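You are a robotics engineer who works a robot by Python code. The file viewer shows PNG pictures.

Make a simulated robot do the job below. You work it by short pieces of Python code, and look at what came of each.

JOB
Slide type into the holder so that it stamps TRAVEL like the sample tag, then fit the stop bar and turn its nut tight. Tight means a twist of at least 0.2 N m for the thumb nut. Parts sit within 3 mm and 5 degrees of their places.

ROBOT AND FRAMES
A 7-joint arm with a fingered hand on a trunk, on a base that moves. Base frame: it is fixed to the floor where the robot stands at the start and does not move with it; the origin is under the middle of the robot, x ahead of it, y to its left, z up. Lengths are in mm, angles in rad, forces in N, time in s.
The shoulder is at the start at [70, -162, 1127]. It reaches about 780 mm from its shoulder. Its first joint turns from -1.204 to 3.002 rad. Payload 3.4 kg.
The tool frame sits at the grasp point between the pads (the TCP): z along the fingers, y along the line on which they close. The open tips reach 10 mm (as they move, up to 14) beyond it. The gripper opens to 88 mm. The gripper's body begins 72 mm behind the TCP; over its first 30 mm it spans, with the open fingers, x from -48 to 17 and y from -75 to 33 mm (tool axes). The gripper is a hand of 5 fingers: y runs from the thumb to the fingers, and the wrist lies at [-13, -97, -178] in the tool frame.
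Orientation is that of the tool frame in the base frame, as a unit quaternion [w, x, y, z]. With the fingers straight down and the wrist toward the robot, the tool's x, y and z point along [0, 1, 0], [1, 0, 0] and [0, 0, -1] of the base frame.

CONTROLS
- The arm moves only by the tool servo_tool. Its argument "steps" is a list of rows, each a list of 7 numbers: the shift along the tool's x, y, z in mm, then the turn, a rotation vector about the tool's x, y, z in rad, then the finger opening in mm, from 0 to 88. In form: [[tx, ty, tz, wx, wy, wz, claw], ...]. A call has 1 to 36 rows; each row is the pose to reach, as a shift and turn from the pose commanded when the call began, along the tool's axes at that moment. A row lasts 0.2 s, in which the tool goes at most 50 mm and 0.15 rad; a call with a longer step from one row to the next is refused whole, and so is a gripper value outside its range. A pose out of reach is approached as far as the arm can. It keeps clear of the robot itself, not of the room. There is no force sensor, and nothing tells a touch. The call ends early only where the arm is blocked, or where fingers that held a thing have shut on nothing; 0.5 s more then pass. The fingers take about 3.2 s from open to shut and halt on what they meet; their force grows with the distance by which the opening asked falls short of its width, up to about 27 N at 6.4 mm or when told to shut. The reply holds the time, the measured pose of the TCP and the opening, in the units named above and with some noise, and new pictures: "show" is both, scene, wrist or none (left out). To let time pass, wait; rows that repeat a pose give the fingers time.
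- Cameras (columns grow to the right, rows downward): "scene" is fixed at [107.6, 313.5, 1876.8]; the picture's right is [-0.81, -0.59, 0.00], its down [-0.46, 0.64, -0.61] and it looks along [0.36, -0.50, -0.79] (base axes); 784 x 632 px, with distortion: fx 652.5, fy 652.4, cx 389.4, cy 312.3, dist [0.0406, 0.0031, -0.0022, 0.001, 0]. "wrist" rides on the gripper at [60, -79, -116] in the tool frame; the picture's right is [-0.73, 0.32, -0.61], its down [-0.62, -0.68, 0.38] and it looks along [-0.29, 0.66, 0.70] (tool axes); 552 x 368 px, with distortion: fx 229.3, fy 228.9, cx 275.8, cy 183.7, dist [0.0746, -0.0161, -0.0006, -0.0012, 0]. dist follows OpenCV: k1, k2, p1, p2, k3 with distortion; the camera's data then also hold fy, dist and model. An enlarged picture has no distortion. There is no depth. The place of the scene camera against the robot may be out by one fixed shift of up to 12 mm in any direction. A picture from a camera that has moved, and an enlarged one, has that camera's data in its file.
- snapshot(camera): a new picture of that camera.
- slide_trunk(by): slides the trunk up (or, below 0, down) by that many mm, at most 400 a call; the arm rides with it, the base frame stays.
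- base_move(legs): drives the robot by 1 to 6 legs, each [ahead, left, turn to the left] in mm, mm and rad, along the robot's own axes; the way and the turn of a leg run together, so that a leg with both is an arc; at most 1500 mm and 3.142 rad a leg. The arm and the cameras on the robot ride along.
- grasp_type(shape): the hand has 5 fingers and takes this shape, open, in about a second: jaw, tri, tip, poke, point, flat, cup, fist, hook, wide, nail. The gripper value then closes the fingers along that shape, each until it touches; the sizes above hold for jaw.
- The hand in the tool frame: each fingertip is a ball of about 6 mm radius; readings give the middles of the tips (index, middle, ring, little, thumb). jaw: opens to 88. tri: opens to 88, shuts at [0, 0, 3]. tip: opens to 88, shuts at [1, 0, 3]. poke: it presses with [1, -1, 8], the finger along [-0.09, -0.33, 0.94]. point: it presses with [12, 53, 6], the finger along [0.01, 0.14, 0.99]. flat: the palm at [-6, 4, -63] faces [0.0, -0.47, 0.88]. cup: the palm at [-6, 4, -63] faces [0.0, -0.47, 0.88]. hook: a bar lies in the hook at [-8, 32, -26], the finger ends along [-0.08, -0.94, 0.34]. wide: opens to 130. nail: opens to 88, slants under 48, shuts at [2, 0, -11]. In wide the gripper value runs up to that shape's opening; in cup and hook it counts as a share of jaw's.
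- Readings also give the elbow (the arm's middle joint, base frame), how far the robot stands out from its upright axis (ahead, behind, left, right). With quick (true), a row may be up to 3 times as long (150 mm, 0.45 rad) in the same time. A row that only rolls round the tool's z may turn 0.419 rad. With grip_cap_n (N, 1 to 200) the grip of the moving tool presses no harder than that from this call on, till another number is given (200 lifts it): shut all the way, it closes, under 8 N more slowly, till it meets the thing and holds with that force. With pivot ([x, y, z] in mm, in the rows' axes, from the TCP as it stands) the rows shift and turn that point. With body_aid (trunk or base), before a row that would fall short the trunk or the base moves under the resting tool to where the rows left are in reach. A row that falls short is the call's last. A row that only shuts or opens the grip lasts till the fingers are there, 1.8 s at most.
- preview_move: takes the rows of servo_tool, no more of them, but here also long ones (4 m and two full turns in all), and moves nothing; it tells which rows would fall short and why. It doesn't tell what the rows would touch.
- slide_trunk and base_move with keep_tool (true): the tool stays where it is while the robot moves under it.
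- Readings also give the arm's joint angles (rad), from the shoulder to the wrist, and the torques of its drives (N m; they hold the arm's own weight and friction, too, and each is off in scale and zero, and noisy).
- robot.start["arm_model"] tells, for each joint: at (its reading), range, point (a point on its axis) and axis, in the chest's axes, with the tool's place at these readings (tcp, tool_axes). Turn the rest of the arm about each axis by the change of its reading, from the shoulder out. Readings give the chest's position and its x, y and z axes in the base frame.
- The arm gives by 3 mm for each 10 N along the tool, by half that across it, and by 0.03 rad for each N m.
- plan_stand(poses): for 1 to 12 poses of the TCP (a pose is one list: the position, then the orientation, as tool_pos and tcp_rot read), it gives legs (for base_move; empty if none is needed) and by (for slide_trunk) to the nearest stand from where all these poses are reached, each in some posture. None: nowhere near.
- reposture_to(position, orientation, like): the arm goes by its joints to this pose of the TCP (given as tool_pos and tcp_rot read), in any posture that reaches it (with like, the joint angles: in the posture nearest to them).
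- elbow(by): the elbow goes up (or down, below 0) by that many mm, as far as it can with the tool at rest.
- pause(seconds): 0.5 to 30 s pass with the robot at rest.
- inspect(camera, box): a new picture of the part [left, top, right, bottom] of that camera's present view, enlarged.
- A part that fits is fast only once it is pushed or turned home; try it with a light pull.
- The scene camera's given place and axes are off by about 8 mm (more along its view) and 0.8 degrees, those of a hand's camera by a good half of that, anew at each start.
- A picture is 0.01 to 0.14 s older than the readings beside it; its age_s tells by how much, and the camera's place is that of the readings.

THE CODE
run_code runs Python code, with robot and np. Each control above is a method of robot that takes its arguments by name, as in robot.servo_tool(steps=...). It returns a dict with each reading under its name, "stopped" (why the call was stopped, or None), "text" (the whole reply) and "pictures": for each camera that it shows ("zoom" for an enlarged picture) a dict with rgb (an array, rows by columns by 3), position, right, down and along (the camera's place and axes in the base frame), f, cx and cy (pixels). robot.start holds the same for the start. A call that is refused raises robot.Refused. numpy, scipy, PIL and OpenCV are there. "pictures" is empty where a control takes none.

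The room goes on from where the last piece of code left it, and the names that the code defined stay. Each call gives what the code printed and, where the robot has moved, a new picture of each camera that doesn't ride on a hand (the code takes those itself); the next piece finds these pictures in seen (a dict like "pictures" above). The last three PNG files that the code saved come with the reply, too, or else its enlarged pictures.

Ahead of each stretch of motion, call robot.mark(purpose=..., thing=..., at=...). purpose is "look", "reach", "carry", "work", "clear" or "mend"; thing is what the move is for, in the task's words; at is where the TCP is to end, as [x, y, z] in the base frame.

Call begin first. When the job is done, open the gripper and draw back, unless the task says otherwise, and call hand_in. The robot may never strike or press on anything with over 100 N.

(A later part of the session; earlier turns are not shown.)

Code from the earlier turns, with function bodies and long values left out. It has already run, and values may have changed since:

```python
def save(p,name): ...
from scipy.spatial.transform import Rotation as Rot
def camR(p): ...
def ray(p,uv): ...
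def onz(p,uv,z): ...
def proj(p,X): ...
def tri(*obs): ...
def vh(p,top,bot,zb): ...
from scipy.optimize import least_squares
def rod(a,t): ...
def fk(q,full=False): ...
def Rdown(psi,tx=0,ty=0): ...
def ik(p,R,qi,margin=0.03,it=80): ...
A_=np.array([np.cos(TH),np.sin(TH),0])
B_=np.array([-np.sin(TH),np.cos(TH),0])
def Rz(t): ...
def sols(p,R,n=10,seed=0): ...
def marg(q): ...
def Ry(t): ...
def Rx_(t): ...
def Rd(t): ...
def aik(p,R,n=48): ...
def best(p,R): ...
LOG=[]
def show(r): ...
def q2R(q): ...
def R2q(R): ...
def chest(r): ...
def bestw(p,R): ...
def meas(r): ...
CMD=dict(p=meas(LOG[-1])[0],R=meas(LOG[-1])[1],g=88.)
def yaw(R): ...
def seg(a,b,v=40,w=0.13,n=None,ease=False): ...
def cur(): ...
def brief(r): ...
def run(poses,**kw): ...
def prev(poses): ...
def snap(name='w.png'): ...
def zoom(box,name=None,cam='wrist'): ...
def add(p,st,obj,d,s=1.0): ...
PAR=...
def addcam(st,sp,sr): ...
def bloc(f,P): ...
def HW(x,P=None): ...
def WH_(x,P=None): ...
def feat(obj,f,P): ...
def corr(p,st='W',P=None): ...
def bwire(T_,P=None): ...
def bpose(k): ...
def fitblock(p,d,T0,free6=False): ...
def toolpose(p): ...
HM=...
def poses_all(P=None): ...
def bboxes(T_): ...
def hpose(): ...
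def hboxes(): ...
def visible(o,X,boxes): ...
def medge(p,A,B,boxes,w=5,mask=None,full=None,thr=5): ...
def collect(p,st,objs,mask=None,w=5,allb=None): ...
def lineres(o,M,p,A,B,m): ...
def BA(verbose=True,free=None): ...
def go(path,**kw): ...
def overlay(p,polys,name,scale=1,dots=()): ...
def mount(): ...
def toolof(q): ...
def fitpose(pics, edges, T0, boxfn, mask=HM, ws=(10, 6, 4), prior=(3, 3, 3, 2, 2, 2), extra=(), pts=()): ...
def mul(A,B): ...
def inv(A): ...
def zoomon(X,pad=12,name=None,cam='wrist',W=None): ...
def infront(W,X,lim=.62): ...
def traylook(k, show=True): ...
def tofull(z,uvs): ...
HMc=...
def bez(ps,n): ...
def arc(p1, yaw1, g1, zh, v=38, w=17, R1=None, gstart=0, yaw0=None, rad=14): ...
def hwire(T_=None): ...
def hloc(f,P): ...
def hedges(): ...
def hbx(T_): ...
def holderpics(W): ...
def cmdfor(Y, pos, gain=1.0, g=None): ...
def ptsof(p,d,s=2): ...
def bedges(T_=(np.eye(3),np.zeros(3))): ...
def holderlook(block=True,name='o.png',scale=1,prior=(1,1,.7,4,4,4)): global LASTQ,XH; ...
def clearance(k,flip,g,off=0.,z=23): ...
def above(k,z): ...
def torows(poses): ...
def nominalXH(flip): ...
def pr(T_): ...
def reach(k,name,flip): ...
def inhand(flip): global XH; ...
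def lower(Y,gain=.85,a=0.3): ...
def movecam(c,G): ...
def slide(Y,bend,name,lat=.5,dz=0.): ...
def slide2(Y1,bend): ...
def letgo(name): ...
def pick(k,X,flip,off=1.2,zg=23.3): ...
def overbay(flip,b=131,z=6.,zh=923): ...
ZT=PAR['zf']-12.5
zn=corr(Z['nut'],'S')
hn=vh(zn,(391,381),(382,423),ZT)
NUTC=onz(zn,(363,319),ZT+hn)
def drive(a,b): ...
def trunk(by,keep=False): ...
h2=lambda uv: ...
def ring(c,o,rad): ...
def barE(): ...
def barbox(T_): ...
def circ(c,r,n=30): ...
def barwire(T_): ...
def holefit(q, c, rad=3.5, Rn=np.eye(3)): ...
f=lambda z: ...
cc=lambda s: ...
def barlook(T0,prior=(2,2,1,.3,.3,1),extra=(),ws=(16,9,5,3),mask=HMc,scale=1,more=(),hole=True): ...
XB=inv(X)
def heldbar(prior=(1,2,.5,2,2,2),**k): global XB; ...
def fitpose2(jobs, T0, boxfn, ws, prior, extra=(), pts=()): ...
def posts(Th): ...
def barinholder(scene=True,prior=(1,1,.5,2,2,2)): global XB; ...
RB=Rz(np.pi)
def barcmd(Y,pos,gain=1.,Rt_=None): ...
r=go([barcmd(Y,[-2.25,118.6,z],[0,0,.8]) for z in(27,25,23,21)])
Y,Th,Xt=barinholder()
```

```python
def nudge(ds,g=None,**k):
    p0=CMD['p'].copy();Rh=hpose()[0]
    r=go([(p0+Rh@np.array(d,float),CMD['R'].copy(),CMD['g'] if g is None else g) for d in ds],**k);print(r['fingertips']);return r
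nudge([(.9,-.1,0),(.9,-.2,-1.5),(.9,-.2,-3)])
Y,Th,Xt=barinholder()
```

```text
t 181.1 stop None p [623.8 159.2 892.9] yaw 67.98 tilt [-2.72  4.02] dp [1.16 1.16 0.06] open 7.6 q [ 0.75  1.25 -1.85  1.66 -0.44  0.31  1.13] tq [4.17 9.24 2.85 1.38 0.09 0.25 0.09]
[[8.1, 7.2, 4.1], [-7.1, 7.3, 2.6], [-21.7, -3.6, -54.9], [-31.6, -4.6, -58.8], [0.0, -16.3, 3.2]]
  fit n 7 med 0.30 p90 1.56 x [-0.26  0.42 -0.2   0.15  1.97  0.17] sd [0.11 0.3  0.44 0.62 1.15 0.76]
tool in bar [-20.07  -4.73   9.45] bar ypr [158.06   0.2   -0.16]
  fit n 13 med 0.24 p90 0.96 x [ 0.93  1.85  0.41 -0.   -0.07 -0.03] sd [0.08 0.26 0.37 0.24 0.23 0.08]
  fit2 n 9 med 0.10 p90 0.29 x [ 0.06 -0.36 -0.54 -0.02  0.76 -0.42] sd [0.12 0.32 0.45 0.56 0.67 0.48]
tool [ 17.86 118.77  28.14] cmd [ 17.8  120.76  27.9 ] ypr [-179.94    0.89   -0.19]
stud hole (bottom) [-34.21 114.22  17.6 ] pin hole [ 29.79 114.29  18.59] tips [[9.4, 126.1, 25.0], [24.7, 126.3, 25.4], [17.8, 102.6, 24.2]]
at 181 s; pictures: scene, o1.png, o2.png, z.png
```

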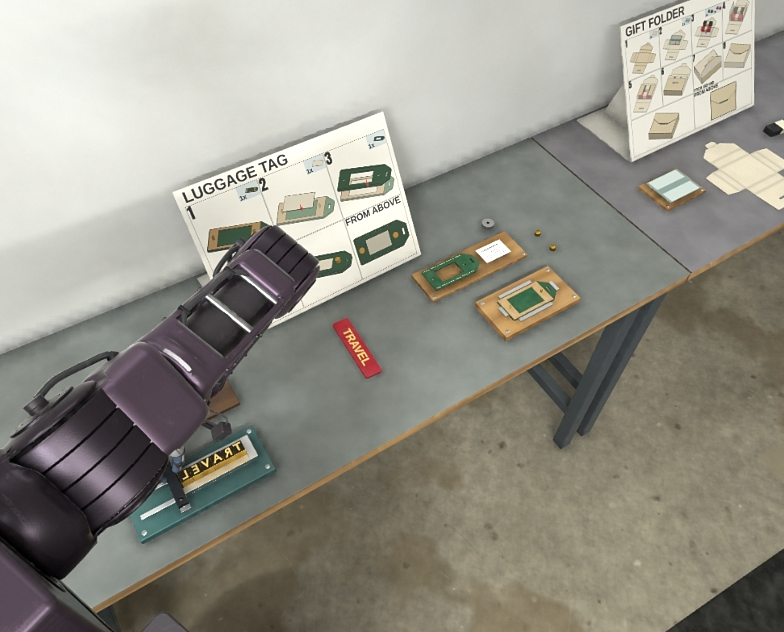

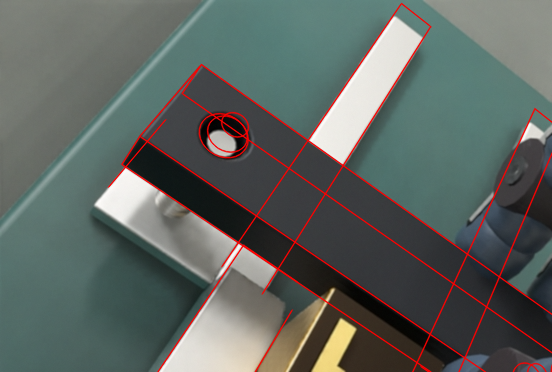

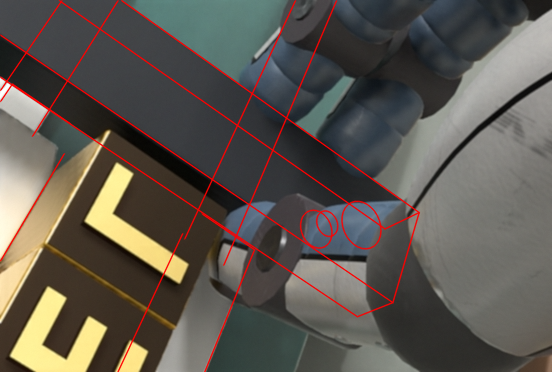

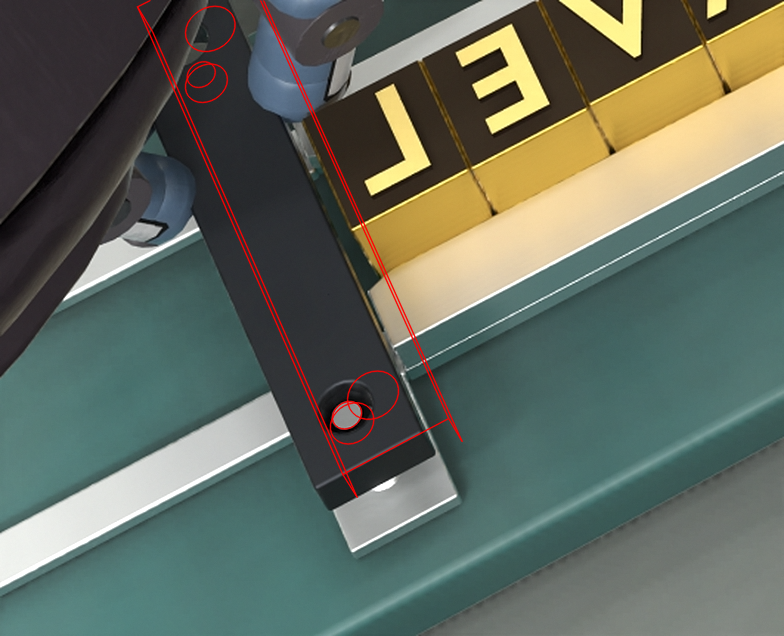

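```python
def holderfit(W,extra=(),pics=None):
    pics=pics or holderpics(W);best_=None
    import io,contextlib
    for db in(0,-2.5,2.5):
        buf=io.StringIO()
        try:
            with contextlib.redirect_stdout(buf): T_=fitpose(pics,hedges(),mul(hpose(),(np.eye(3),np.array([0,db,0]))),hbx,ws=(14,8,5,3),prior=(3,4,2,.25,.25,.6),extra=extra)
        except ValueError: continue
        n=int(buf.getvalue().split()[2])
        if best_ is None or n>best_[0]: best_=(n,T_,buf.getvalue())
    print(best_[2],end='');return best_[1]
def barinholder(scene=True,prior=(1,1,.5,2,2,2)):
    global XB
    X,Tb,pics=heldbar(prior=prior,hole=False);W=corr(snap(None));p,R=toolof(W)
    Th=holderfit(W,barbox(Tb))
    zs=movecam(corr(zoom([155,462,215,520],None,'scene'),'S'),mul(Th,inv(hpose())))
    if scene:
        E=[(np.r_[max(a[0],8),a[1:]],b) for a,b in barE() if b[0]>0]
        Tb=fitpose2([(pics[0],barE(),HMc),(pics[1],barE(),HMc),(zs,E,None)],Tb,barbox,(9,5,3),(1,1,1,2,2,2),extra=hbx(Th));XB=mul(inv((R,p)),Tb)
    Y=mul(inv(Th),Tb);Xt=mul(inv(Th),(R,p))
    print('tool',Xt[1],'cmd',WH_(CMD['p']),'ypr',Rot.from_matrix(Y[0]).as_euler('ZYX',degrees=True))
    print('stud hole (bottom)',Y[0]@[32,0,0]+Y[1],'pin hole',Y[0]@[-32,0,0]+Y[1],'tips',(Xt[1]+np.array(LOG[-1]['fingertips'])@Xt[0].T)[[0,1,4]].round(1).tolist())
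    for i,q in enumerate(pics): overlay(q,barwire(Tb)+posts(Th)+hwire(Th),f'o{i+1}.png')
    overlay(zs,barwire(Tb)+posts(Th),'z.png');return Y,Th,Xt
Y,Th,Xt=barinholder()
ph=Y[0]@[-32,0,0]+Y[1];db=118.5-ph[1];assert abs(db)<1.2
nudge([(0.1,db*.8,-1.5),(0.1,db*.8,-3),(0.1,db*.8,-4.3),(0.1,db*.8,-5.3)])
Y,Th,Xt=barinholder()
```

```text
fit n 7 med 0.15 p90 0.22 x [-0.01 -0.   -0.   -0.1  -0.23  0.12] sd [0.08 0.29 0.43 0.6  0.94 0.62]
tool in bar [-20.21  -4.48   9.79] bar ypr [157.76   0.72  -0.29]
  fit n 17 med 0.23 p90 0.98 x [ 0.92  0.25  0.46  0.04 -0.07 -0.03] sd [0.06 0.23 0.29 0.16 0.23 0.08]
  fit2 n 13 med 0.30 p90 1.63 x [-0.09  0.37  0.49  0.31  0.75 -0.51] sd [0.09 0.18 0.26 0.49 0.42 0.28]
tool [ 17.86 122.88  28.08] cmd [ 17.8  120.76  27.9 ] ypr [179.68   1.41   0.05]
stud hole (bottom) [-34.13 118.18  17.73] pin hole [ 29.85 117.82  19.31] tips [[9.4, 130.2, 24.9], [24.7, 130.4, 25.3], [17.8, 106.7, 24.1]]
t 182.3 stop None p [624.8 158.8 887.9] yaw 67.87 tilt [-2.71  4.03] dp [1.86 0.29 0.36] open 7.6 q [ 0.73  1.24 -1.84  1.64 -0.42  0.31  1.11] tq [3.43 8.09 3.42 1.09 0.31 0.41 0.01]
[[8.1, 7.2, 4.1], [-7.1, 7.3, 2.6], [-21.7, -3.6, -54.9], [-31.6, -4.6, -58.8], [0.0, -16.3, 3.2]]
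  fit n 7 med 0.17 p90 0.24 x [ 0.02 -0.13 -0.1   0.14 -0.52  0.17] sd [0.08 0.3  0.43 0.6  0.94 0.63]
tool in bar [-20.2   -4.78   9.36] bar ypr [157.44   1.04   0.1 ]
  fit n 15 med 0.28 p90 1.03 x [ 0.47 -0.05 -0.4  -0.16 -0.08  0.01] sd [0.07 0.26 0.36 0.23 0.23 0.08]
  fit2 n 12 med 0.30 p90 0.74 x [ 0.01 -0.53 -0.7  -0.68  0.34 -0.26] sd [0.1  0.23 0.31 0.53 0.49 0.33]
tool [ 18.16 121.48  23.33] cmd [ 17.9  121.31  22.6 ] ypr [179.55   1.3   -0.75]
stud hole (bottom) [-33.88 117.55  12.21] pin hole [ 30.1  117.05  13.66] tips [[9.7, 128.8, 20.2], [25.0, 129.0, 20.6], [18.1, 105.4, 19.3]]
at 182 s; pictures: scene, o1.png, o2.png, z.png
```

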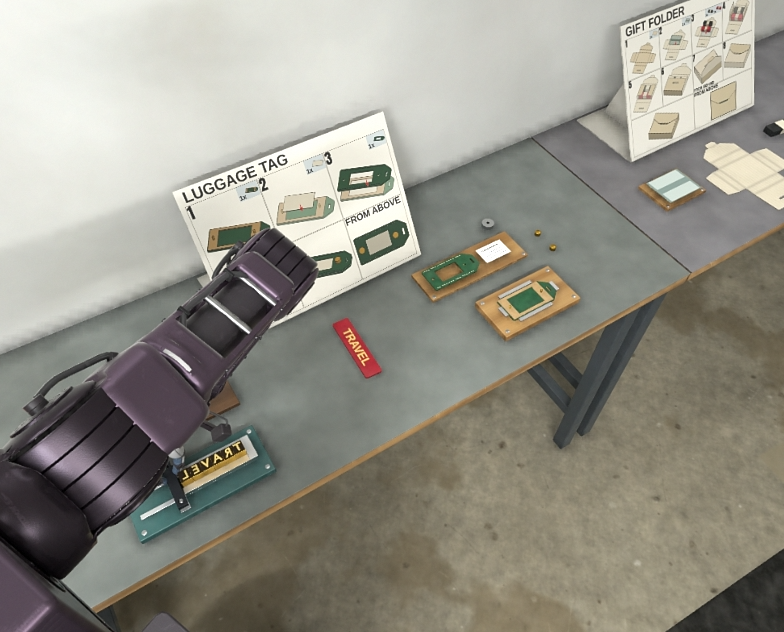

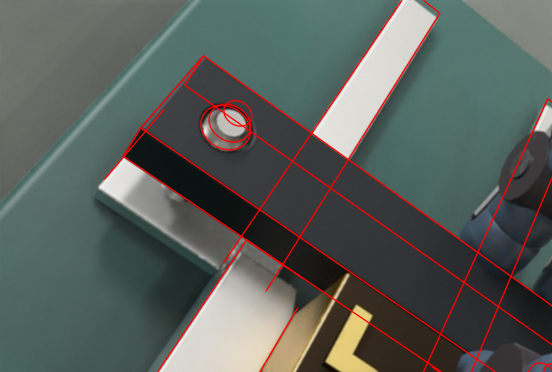

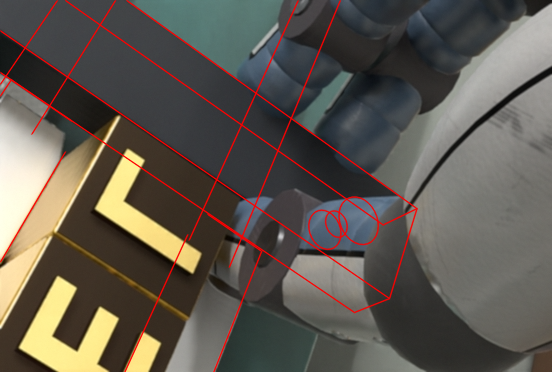

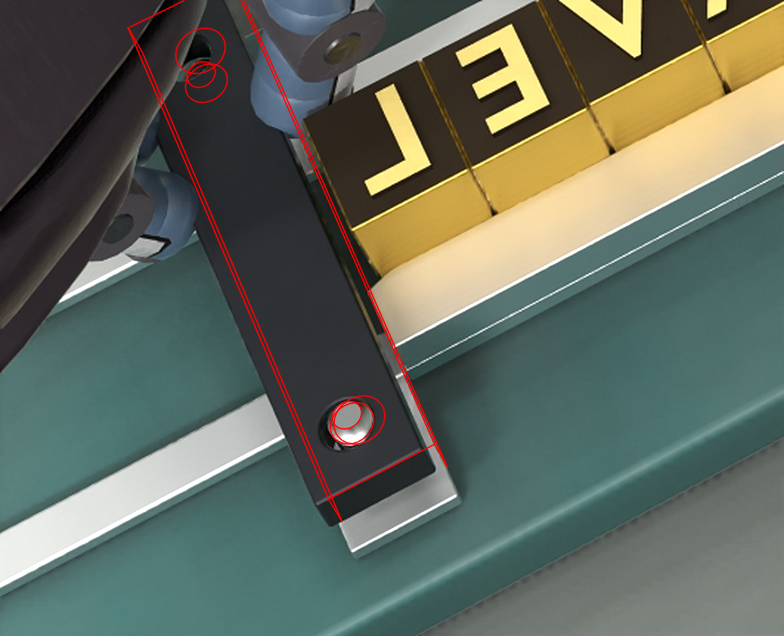

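```python
robot.mark(purpose='clear',thing='stop bar',at=[float(v) for v in CMD['p']+[0,0,25]])
r=go([(CMD['p'].copy(),CMD['R'].copy(),25)]);print(r['fingertips'])
Tseat=(RB,np.array([-2.03,118.5,PAR['rh']]))
zs=corr(zoom([155,462,215,520],None,'scene'),'S');overlay(zs,barwire(mul(hpose(),Tseat)),'z.png')
q=corr(zoom([150,140,320,290]));overlay(q,[],'o.png',2)
```

```text
t 183.8 stop None p [624.8 158.8 888.1] yaw 67.87 tilt [-2.71  4.03] dp [1.86 0.29 0.56] open 26.0 q [ 0.74  1.24 -1.84  1.64 -0.42  0.32  1.11] tq [3.55 8.6  2.98 1.13 0.13 0.26 0.01]
[[7.8, 18.7, 2.6], [-6.7, 17.2, 2.2], [-21.0, -4.7, -47.9], [-31.3, -7.1, -53.7], [-0.6, -18.9, 1.5]]
at 184 s; pictures: scene, z.png, o.png
```

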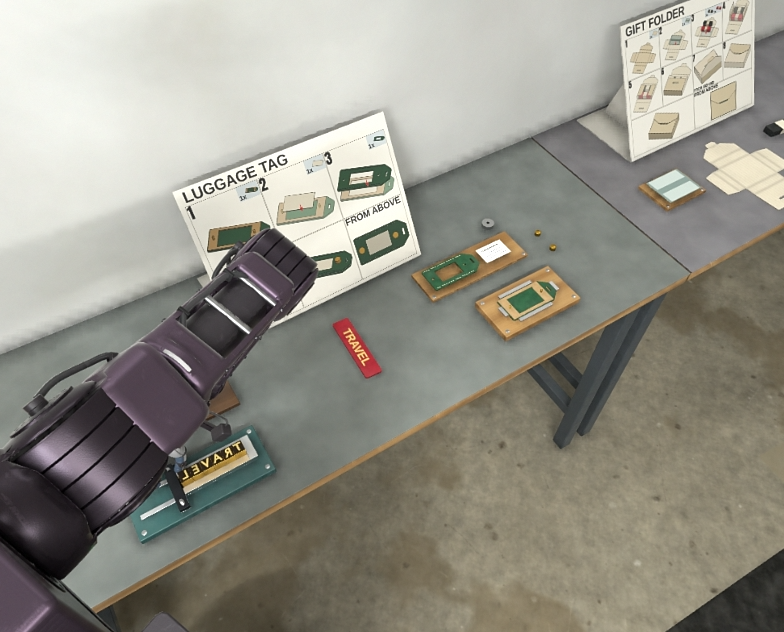

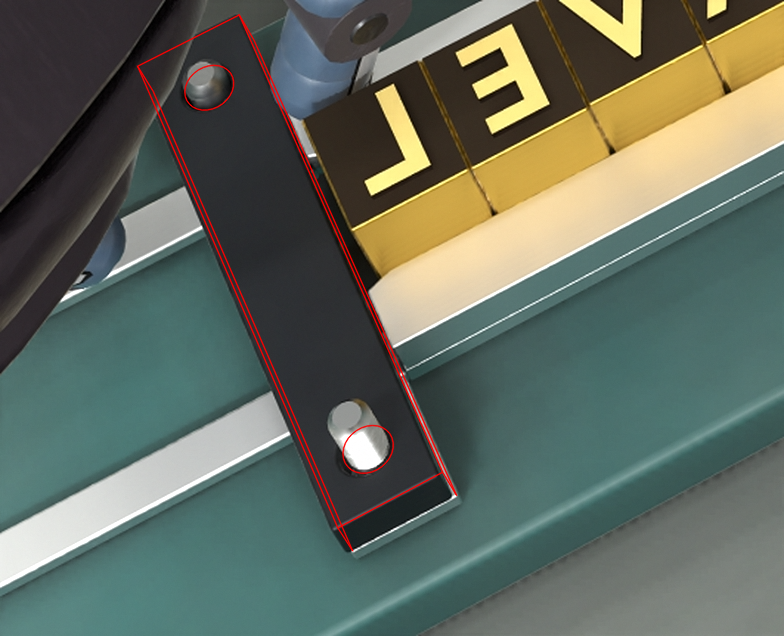

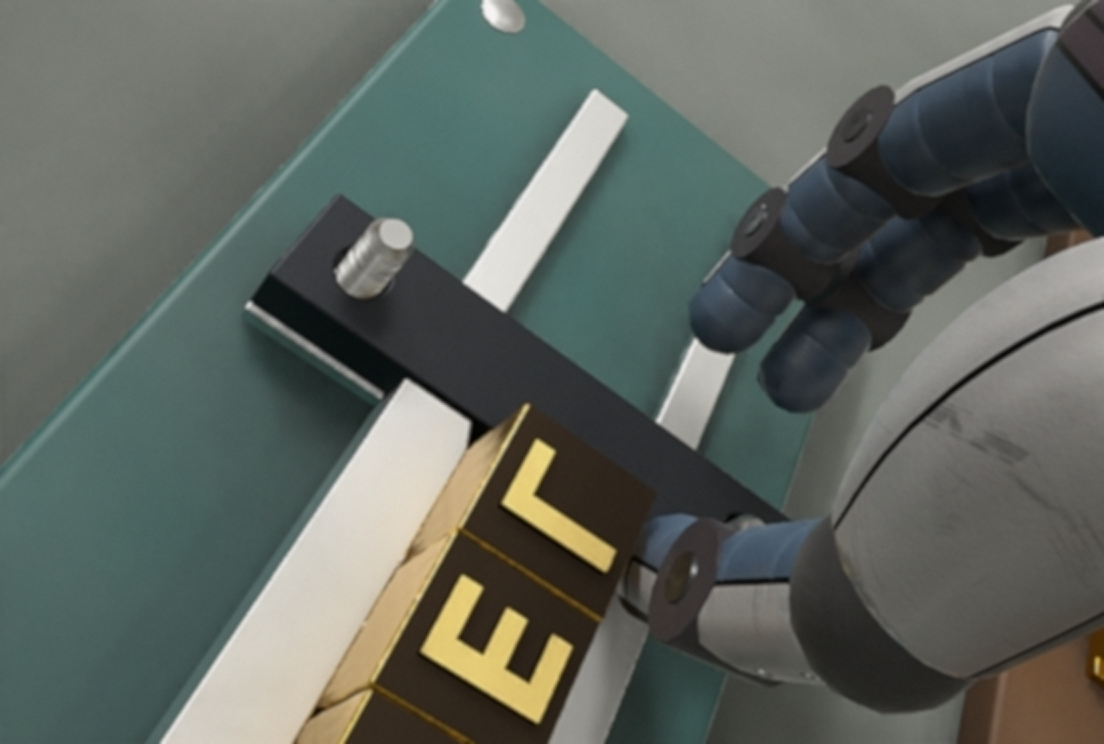

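```python
vs=np.array([onz(zn,x,ZT+hn)-NUTC for x in[(277,300),(335,258),(381,260),(447,306),(450,338),(391,381),(305,362)]]);va=np.degrees(np.angle(np.mean(np.exp(12j*np.arctan2(vs[:,1],vs[:,0])))))/12
NY=(va+15+20)%30-20;print('vertex',va,'pinch yaw',NY)
p0=CMD['p'].copy();R0_=CMD['R'].copy();p1=600*A_+319*B_+[0,0,935.];R1=Rdown(NY,-2)
st=[(p0+hpose()[0]@[.6,0,7],R0_,25),(p0+hpose()[0]@[1.5,0,18],R0_,25)]
C=bez([st[-1][0],st[-1][0]+[0,0,32],p1],0);n=12;s=np.arange(1,n+1)/n;rv=Rot.from_matrix(R0_.T@R1).as_rotvec()
r=go(st+[(C[int(t*399)],R0_@Rot.from_rotvec(rv*(.6*t+.4*(3*t*t-2*t**3))).as_matrix(),39) for t in s])
robot.mark(purpose='reach',thing='thumb nut',at=[float(v) for v in NUTC])
r=drive(132,-200);snap();z=zoom([115,410,290,555],'z.png','scene')
```

```text
vertex -10.906556396425367 pinch yaw 4.093443603574634
t 187.6 stop None p [678.4  64.3 936.9] yaw 3.97 tilt [2.11 0.07] dp [1.66 2.74 1.9 ] open 38.4 q [-0.1   1.4  -0.85  1.87 -0.21 -0.39  1.59] tq [ 1.91 12.    3.97  1.02 -0.31  0.08  0.06]
{'stopped': None, 'time': 191.9, 'tool_pos': [389.6, -607.9, 936.6], 'tcp_rot': [0.014, 0.675, 0.738, 0.015], 'opening': 38.4, 'joint angles': [-0.093, 1.393, -0.862, 1.845, -0.194, -0.372, 1.581], 'robot x, y, heading': [44.8, -254.1, 0.029], 'chest position': [44.9, -253.0, 1388.6], 'elbow': [139.4, -707.0, 1309.0]}
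at 192 s; pictures: scene, w.png, z.png
```

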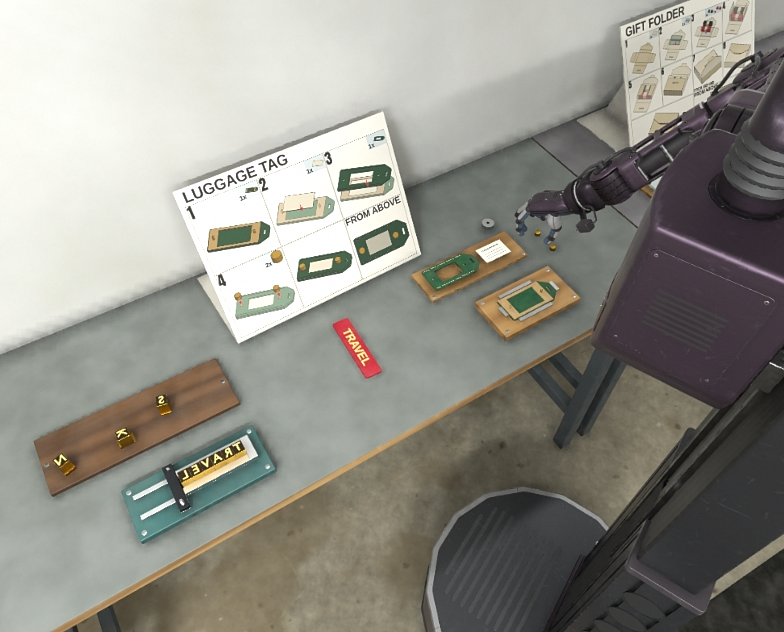

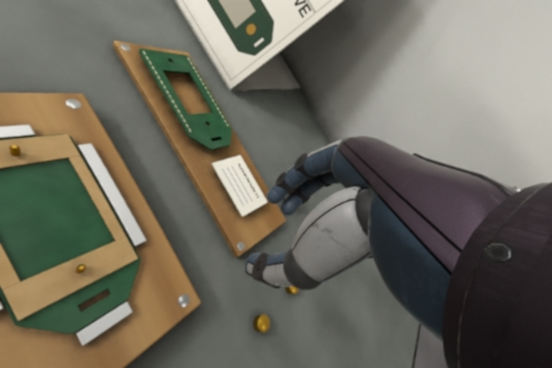

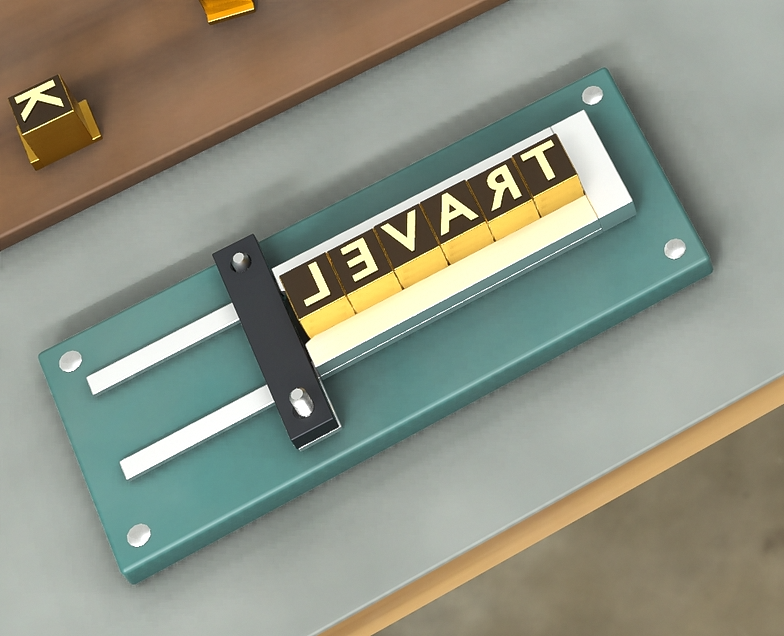

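```python
p0=CMD['p'].copy();R0_=CMD['R'].copy();p1=np.array([513,-653,851.5+29]);R1=Rdown(NY,-2)
C=bez([p0,p1+[0,0,45],p1],0);n=6;s=np.arange(1,n+1)/n;s=.5*s+.5*(3*s**2-2*s**3);rv=Rot.from_matrix(R0_.T@R1).as_rotvec()
r=go([(C[int(t*399)],R0_@Rot.from_rotvec(rv*t).as_matrix(),39) for t in s]);print(r['fingertips'])
q=corr(zoom([205,195,305,278]));overlay(q,[],'o.png',2);snap();z=zoom([460,180,525,245],'z.png','scene')
```

```text
t 193.6 stop None p [ 514.8 -652.9  879.5] yaw 4.14 tilt [ 1.87 -0.01] dp [ 1.8  0.1 -1. ] open 38.3 q [ 0.73  1.05 -1.61  1.1   0.64 -0.03  0.91] tq [ 5.42  9.32  3.71  0.   -0.09  0.22 -0.01]
[[8.0, 24.8, 2.9], [-6.9, 23.9, 3.2], [-21.7, -4.6, -47.6], [-31.0, -6.8, -52.3], [-0.3, -26.5, 2.6]]
at 194 s; pictures: scene, o.png, w.png, z.png
```

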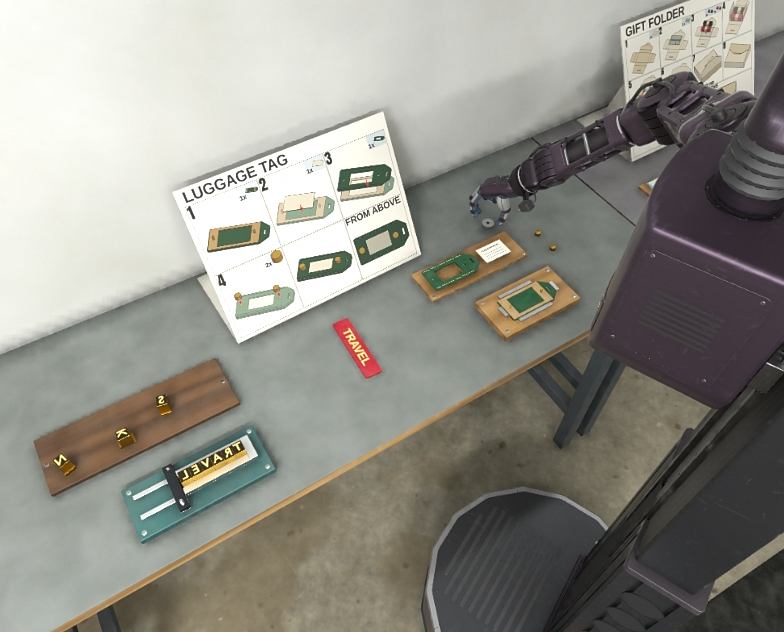

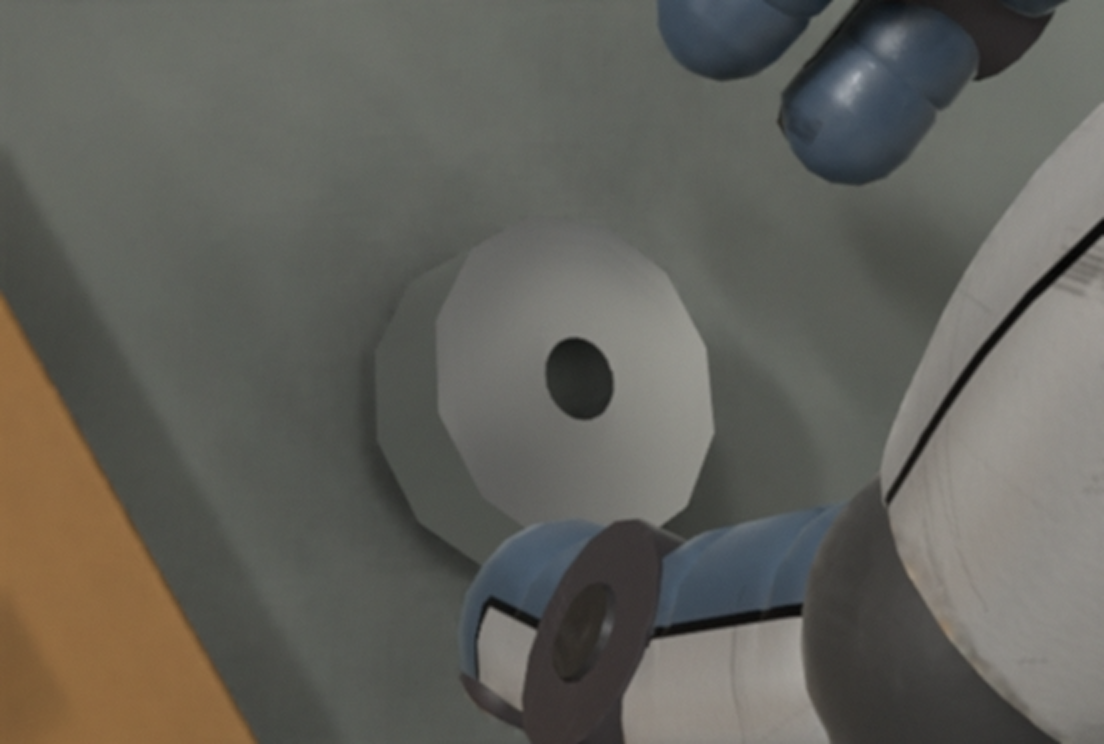

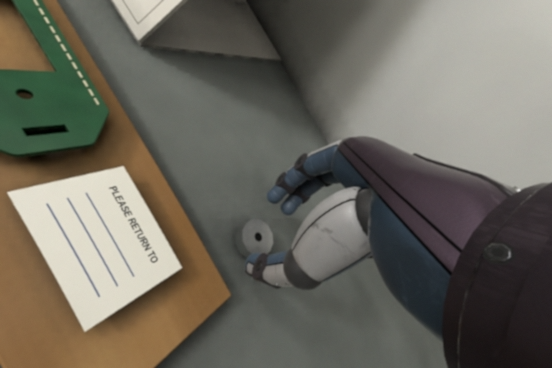

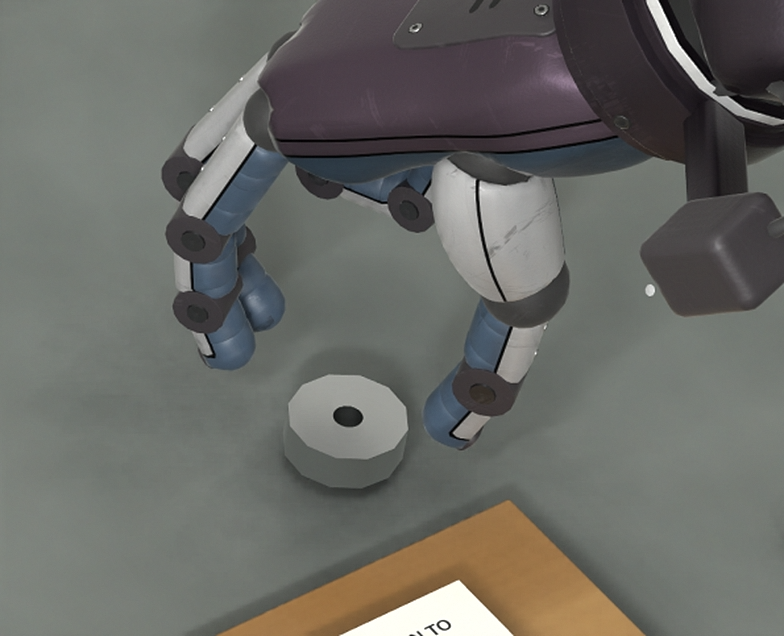

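```python
NR,NH=13.6,9.1
def nv(k,top=1): a=np.radians(15-30*k);return np.array([NR*np.cos(a),NR*np.sin(a),NH*top])
top={0:(471,250),2:(603,226),3:(668,273),4:(708,349),5:(714,431),6:(688,504),9:(484,498),10:(438,406),11:(436,318)};bot={11:(375,352),10:(377,434),9:(418,521),0:(410,283)}
c0=onz(q,h2((580,378)),860.6);v=onz(q,h2(top[0]),860.6)-c0;a0=np.degrees(np.arctan2(v[1],v[0]))-15
def f(x):
    global NH
    NH=x[4];Rn=Rz(np.radians(x[3]));return np.concatenate([proj(q,x[:3]+Rn@nv(k))[0]-h2(u) for k,u in top.items()]+[proj(q,x[:3]+Rn@nv(k,0))[0]-h2(u) for k,u in bot.items()]+[proj(q,x[:3]+[0,0,NH])[0]-h2((580,378))])
s=least_squares(f,np.r_[c0-[0,0,9],a0,9]);print(s.x,np.abs(s.fun).max());NH=s.x[4]
p,R=toolof(q);TN=(Rz(np.radians((s.x[3]-NY+15)%30-15+NY)),s.x[:3]);X=mul(inv(TN),(R,p));print(X[1],yaw(X[0]))
```

```text
[ 511.41 -651.41  854.81   64.08    9.42] 2.598093529750315
[ 2.46  0.35 25.05] 0.3786081899927378
at 194 s; pictures: none, as the robot has not moved
```

```python
print(s.fun.reshape(-1,2))
NH=9.1
def nutE(): return [(nv(k),nv(k+1)) for k in range(12)]+[(nv(k,0),nv(k+1,0)) for k in range(12)]
def nutbox(T_):
    a=NR*np.cos(np.radians(15));b=NR*np.sin(np.radians(15))+.1
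    return [((T_[0]@Rz(np.radians(30*k)),T_[1]),(-a,-b,0),(a,b,NH)) for k in range(6)]
def nutwire(T_): return [np.array([nv(k,t) for k in range(13)])@T_[0].T+T_[1] for t in(1,0)]+[circ([0,0,NH],3.4)@T_[0].T+T_[1]]
cn=onz(q,h2((580,378)),852.5+NH)-[0,0,NH];TN=(TN[0],cn);X=mul(inv(TN),(R,p));print(X[1]);qprev=(q,h2((580,378)))
p0=CMD['p'].copy();f=lambda z:(p0+TN[0]@(np.array([0,0,z])-X[1]),CMD['R'].copy(),39)
r=go([f(21),f(15),f(11.5)]);print(r['fingertips'])
q=corr(zoom([215,195,315,278]));uv,sc=holefit(q,cn+[0,0,NH],3.4);print(uv,sc,onz(q,uv,852.5+NH),tri(qprev,(q,uv)))
T1=fitpose([q],nutE(),(TN[0],onz(q,uv,852.5+NH)-[0,0,NH]),nutbox,mask=HM,ws=(6,4,3),prior=(3,3,3,.3,.3,3),pts=[(q,np.array([0,0,NH]),uv)]);p,R=toolof(q);print(T1[1],mul(inv(T1),(R,p))[1])
overlay(q,nutwire(T1),'o.png',2);z=zoom([460,180,525,245],'z.png','scene')
```

```text
[[ 0.87 -1.27]
 [ 1.08 -0.72]
 [-0.62  0.06]
 [-1.04 -0.62]
 [-0.25  0.35]
 [-0.97  0.59]
 [-0.61 -1.47]
 [ 0.84  2.31]
 [ 0.37  0.46]
 [-0.08 -0.77]
 [-0.26  2.6 ]
 [-0.17 -0.27]
 [ 0.62 -1.12]
 [ 0.15 -0.29]]
[ 0.88  1.58 27.36]
t 195.3 stop None p [ 515.9 -653.9  865.2] yaw 4.14 tilt [ 1.87 -0.01] dp [3.66 0.74 0.56] open 38.3 q [ 0.73  1.   -1.64  1.01  0.65  0.03  0.92] tq [ 6.2   8.65  3.23 -0.56  0.03  0.29  0.05]
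[[8.0, 24.8, 2.9], [-6.9, 23.9, 3.2], [-21.7, -4.6, -47.6], [-31.0, -6.8, -52.3], [-0.3, -26.5, 2.6]]
[287.29 163.87] 0.8430461 [ 513.45 -652.81  861.6 ] (array([ 509.05, -649.96,  867.73]), [0.03, 0.03])
  fit n 11 med 0.09 p90 0.29 x [-2.41  1.73  3.47 -0.01 -0.02 -0.02] sd [0.28 0.18 0.39 0.26 0.27 1.07]
[ 510.92 -651.26  855.97] [ 4.33 -2.04  9.46]
at 195 s; pictures: scene, o.png, z.png
```

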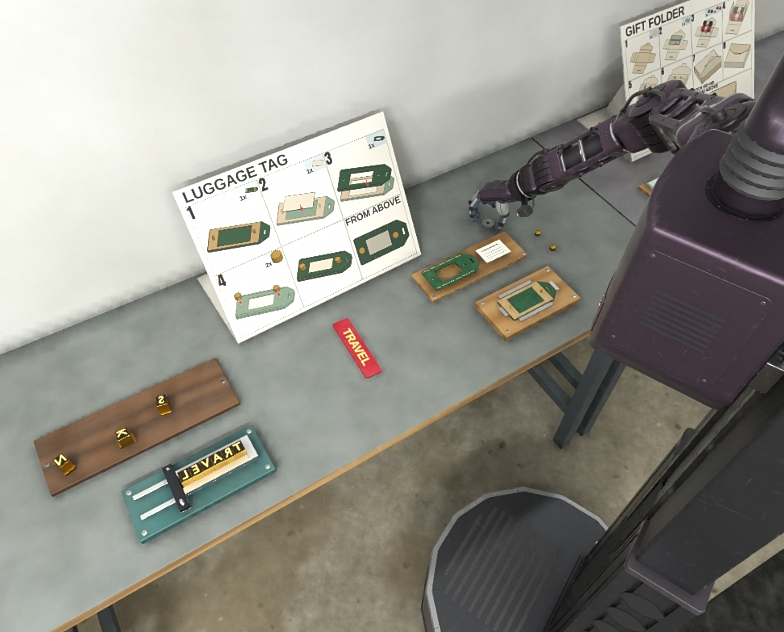

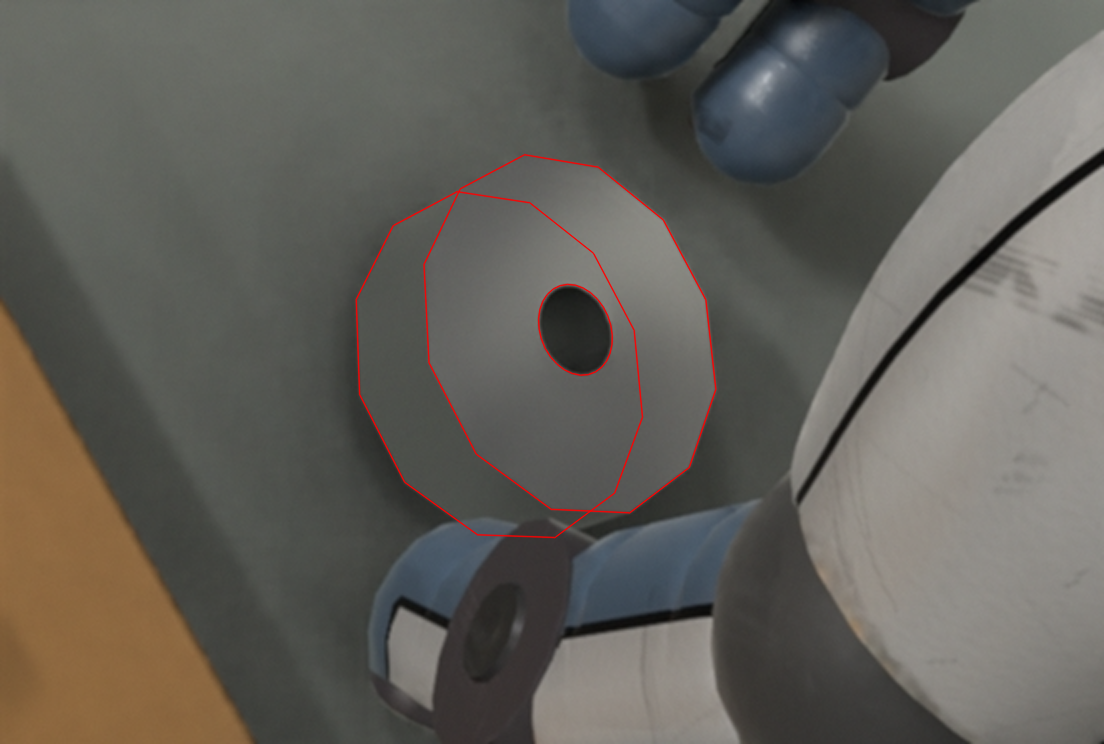

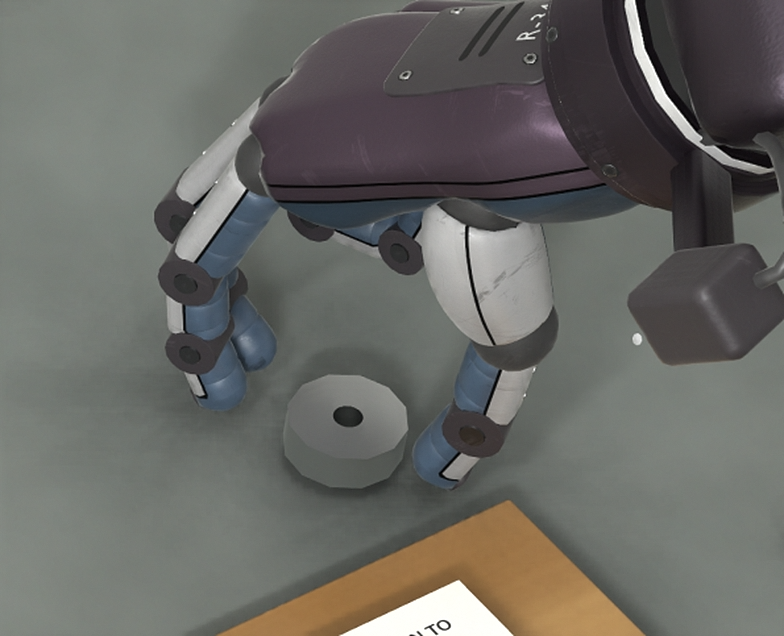

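```python
zs=corr(z,'S');ns=onz(zs,(348,416),ZT+9.1)-[0,0,9.1];fts=np.array(r['fingertips'])[[0,1,4]]
dr=(T1[1]-q['position']);dr/=np.linalg.norm(dr)
for t in(0,2,4):
    rel=p+fts@R.T-(T1[1]+t*dr);print(t,proj(zs,ns+rel).ravel(),'seen',(221,385,251,345,442,459))
X=mul(inv((T1[0],T1[1]+.7*dr)),(R,p));print(X[1])
p0=CMD['p'].copy();f=lambda z:(p0+T1[0]@(np.array([0,0,z])-X[1]),CMD['R'].copy(),39)
r=go([f(10.3),f(9.2)]);print(r['fingertips'])
def nutlook(T0,prior=(3,3,3,.3,.3,3),mask=HM,name='o.png',scale=2,extra=(),hole=True):
    q=corr(zoom([215,195,315,278]));pts=[]
    if hole:
        c=T0[0]@[0,0,NH]+T0[1];uv,sc=holefit(q,c,3.4,T0[0]);print('  hole',uv,round(float(sc),2))
        if sc>.45: pts=[(q,np.array([0,0,NH]),uv)];T0=(T0[0],T0[1]+onz(q,uv,c[2])-c)
    T1=fitpose([q],nutE(),T0,nutbox,mask=mask,ws=(6,4,3) if pts else (14,8,4,3),prior=prior,pts=pts,extra=extra);p,R=toolof(q);X=mul(inv(T1),(R,p))
    print('nut',T1[1],Rot.from_matrix(T1[0]).as_euler('ZYX',degrees=True),'tool in nut',X[1]);overlay(q,nutwire(T1),name,scale);return X,T1,q
X,TN,q=nutlook(T1,scale=1);z=zoom([460,180,525,245],'z.png','scene')
```

```text
0 [218.06 387.89 251.61 350.87 440.05 457.42] seen (221, 385, 251, 345, 442, 459)
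2 [221.32 386.52 254.9  349.46 443.64 456.14] seen (221, 385, 251, 345, 442, 459)
4 [224.6  385.15 258.2  348.04 447.24 454.85] seen (221, 385, 251, 345, 442, 459)
[ 3.99 -1.78 10.  ]
t 196.0 stop None p [ 509.8 -653.2  864.3] yaw 4.30 tilt [ 1.79 -0.1 ] dp [ 1.67 -0.05  0.46] open 38.3 q [ 0.69  1.01 -1.59  1.03  0.64  0.01  0.9 ] tq [ 5.37  9.01  3.8  -0.58 -0.02  0.36  0.04]
[[8.0, 24.8, 2.9], [-6.9, 23.9, 3.2], [-21.7, -4.6, -47.6], [-31.0, -6.8, -52.3], [-0.3, -26.5, 2.6]]
  hole [307.67 140.33] 0.88
  fit n 13 med 0.08 p90 0.25 x [ 0.29 -0.35 -0.5  -0.04  0.01  0.21] sd [0.24 0.18 0.35 0.25 0.25 1.  ]
nut [ 511.14 -652.22  855.47] [ 4.26 -0.01 -0.05] tool in nut [-0.62 -0.74  8.6 ]
at 196 s; pictures: scene, o.png, z.png
```

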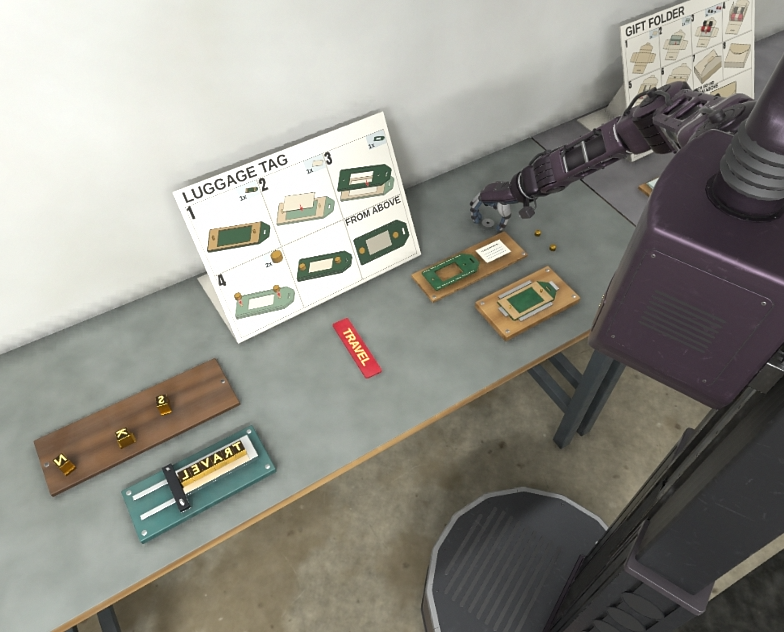

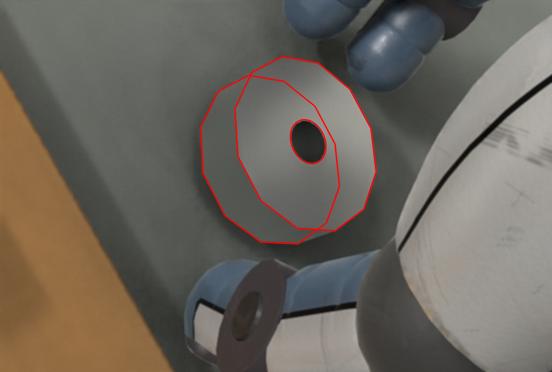

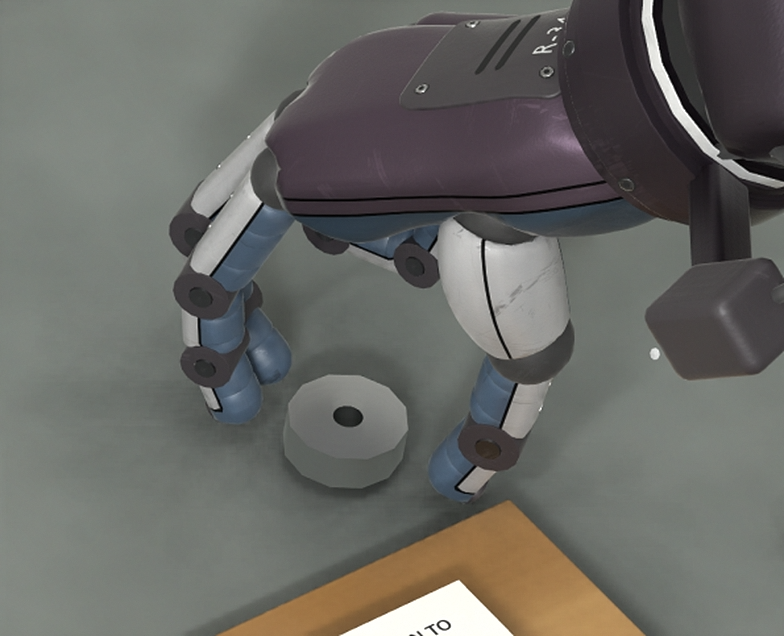

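```python
pc=CMD['p']+TN[0]@[.4,.3,-.4]
r=go([(pc,CMD['R'],34),(pc,CMD['R'],0)],grip_cap_n=9);print(r['fingertips'])
X,TN,q=nutlook(TN,prior=(3,3,1,2,2,5),mask=HMc,name='o1.png',scale=1);print((X[1]+np.array(r['fingertips'])@X[0].T)[[0,1,4]])
assert 15<r['opening']<28
robot.mark(purpose='carry',thing='thumb nut',at=[float(v) for v in HW([-34,118.5,28])])
r=go([(pc+[0,0,z],CMD['R'],0) for z in(3,8,15)]);print(r['fingertips'])
XN=inv(X)
def heldnut(**k):
    global XN
    p,R=toolof(corr(snap(None)));X,T1,q=nutlook(mul((R,p),XN),prior=(2,2,1,4,4,5),mask=HMc,**k);XN=inv(X);return X,T1,q
z=zoom([460,180,525,245],'z.png','scene');X,T1,q=heldnut()
```

```text
t 198.0 stop None p [ 510.9 -653.3  862.7] yaw 4.14 tilt [ 1.79 -0.1 ] dp [ 2.39 -0.48 -0.74] open 18.9 q [ 0.69  1.01 -1.59  1.03  0.64  0.01  0.9 ] tq [ 5.72  9.4   3.45 -0.19 -0.01  0.29  0.03]
[[7.3, 16.1, 2.9], [-7.3, 16.2, 4.4], [-20.7, -6.1, -51.1], [-29.8, -7.7, -55.5], [-0.3, -15.7, 2.3]]
  hole [309.35 141.76] 0.89
  fit n 8 med 0.07 p90 0.21 x [ 0.17 -0.2  -0.28 -0.22  0.23  1.07] sd [0.34 0.22 0.44 0.6  0.73 1.37]
nut [ 510.89 -651.3   855.19] [ 5.33  0.23 -0.27] tool in nut [-0.12 -0.84  7.82]
[[ 16.2    6.19   5.52]
 [ 16.1   -8.41   3.99]
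 [-15.73  -0.86   4.96]]
t 199.1 stop None p [ 510.7 -654.2  879.6] yaw 4.14 tilt [ 1.79 -0.1 ] dp [ 2.19 -1.38  1.16] open 18.3 q [ 0.71  1.06 -1.59  1.11  0.64 -0.03  0.9 ] tq [ 6.04  9.99  3.58 -0.11  0.07  0.35  0.07]
[[7.3, 16.1, 2.9], [-7.2, 15.3, 4.1], [-21.4, -3.7, -55.0], [-30.8, -5.5, -58.8], [-0.1, -15.8, 3.3]]
  hole [307.49 141.67] 0.78
  fit n 5 med 0.09 p90 0.17 x [ 0.17 -0.16 -0.18 -0.12  0.13 -0.66] sd [0.46 0.42 0.7  0.97 1.17 1.85]
nut [ 511.28 -651.85  870.89] [ 4.61  0.31 -0.41] tool in nut [-0.1  -1.02  8.  ]
at 199 s; pictures: scene, o1.png, z.png, o.png
```

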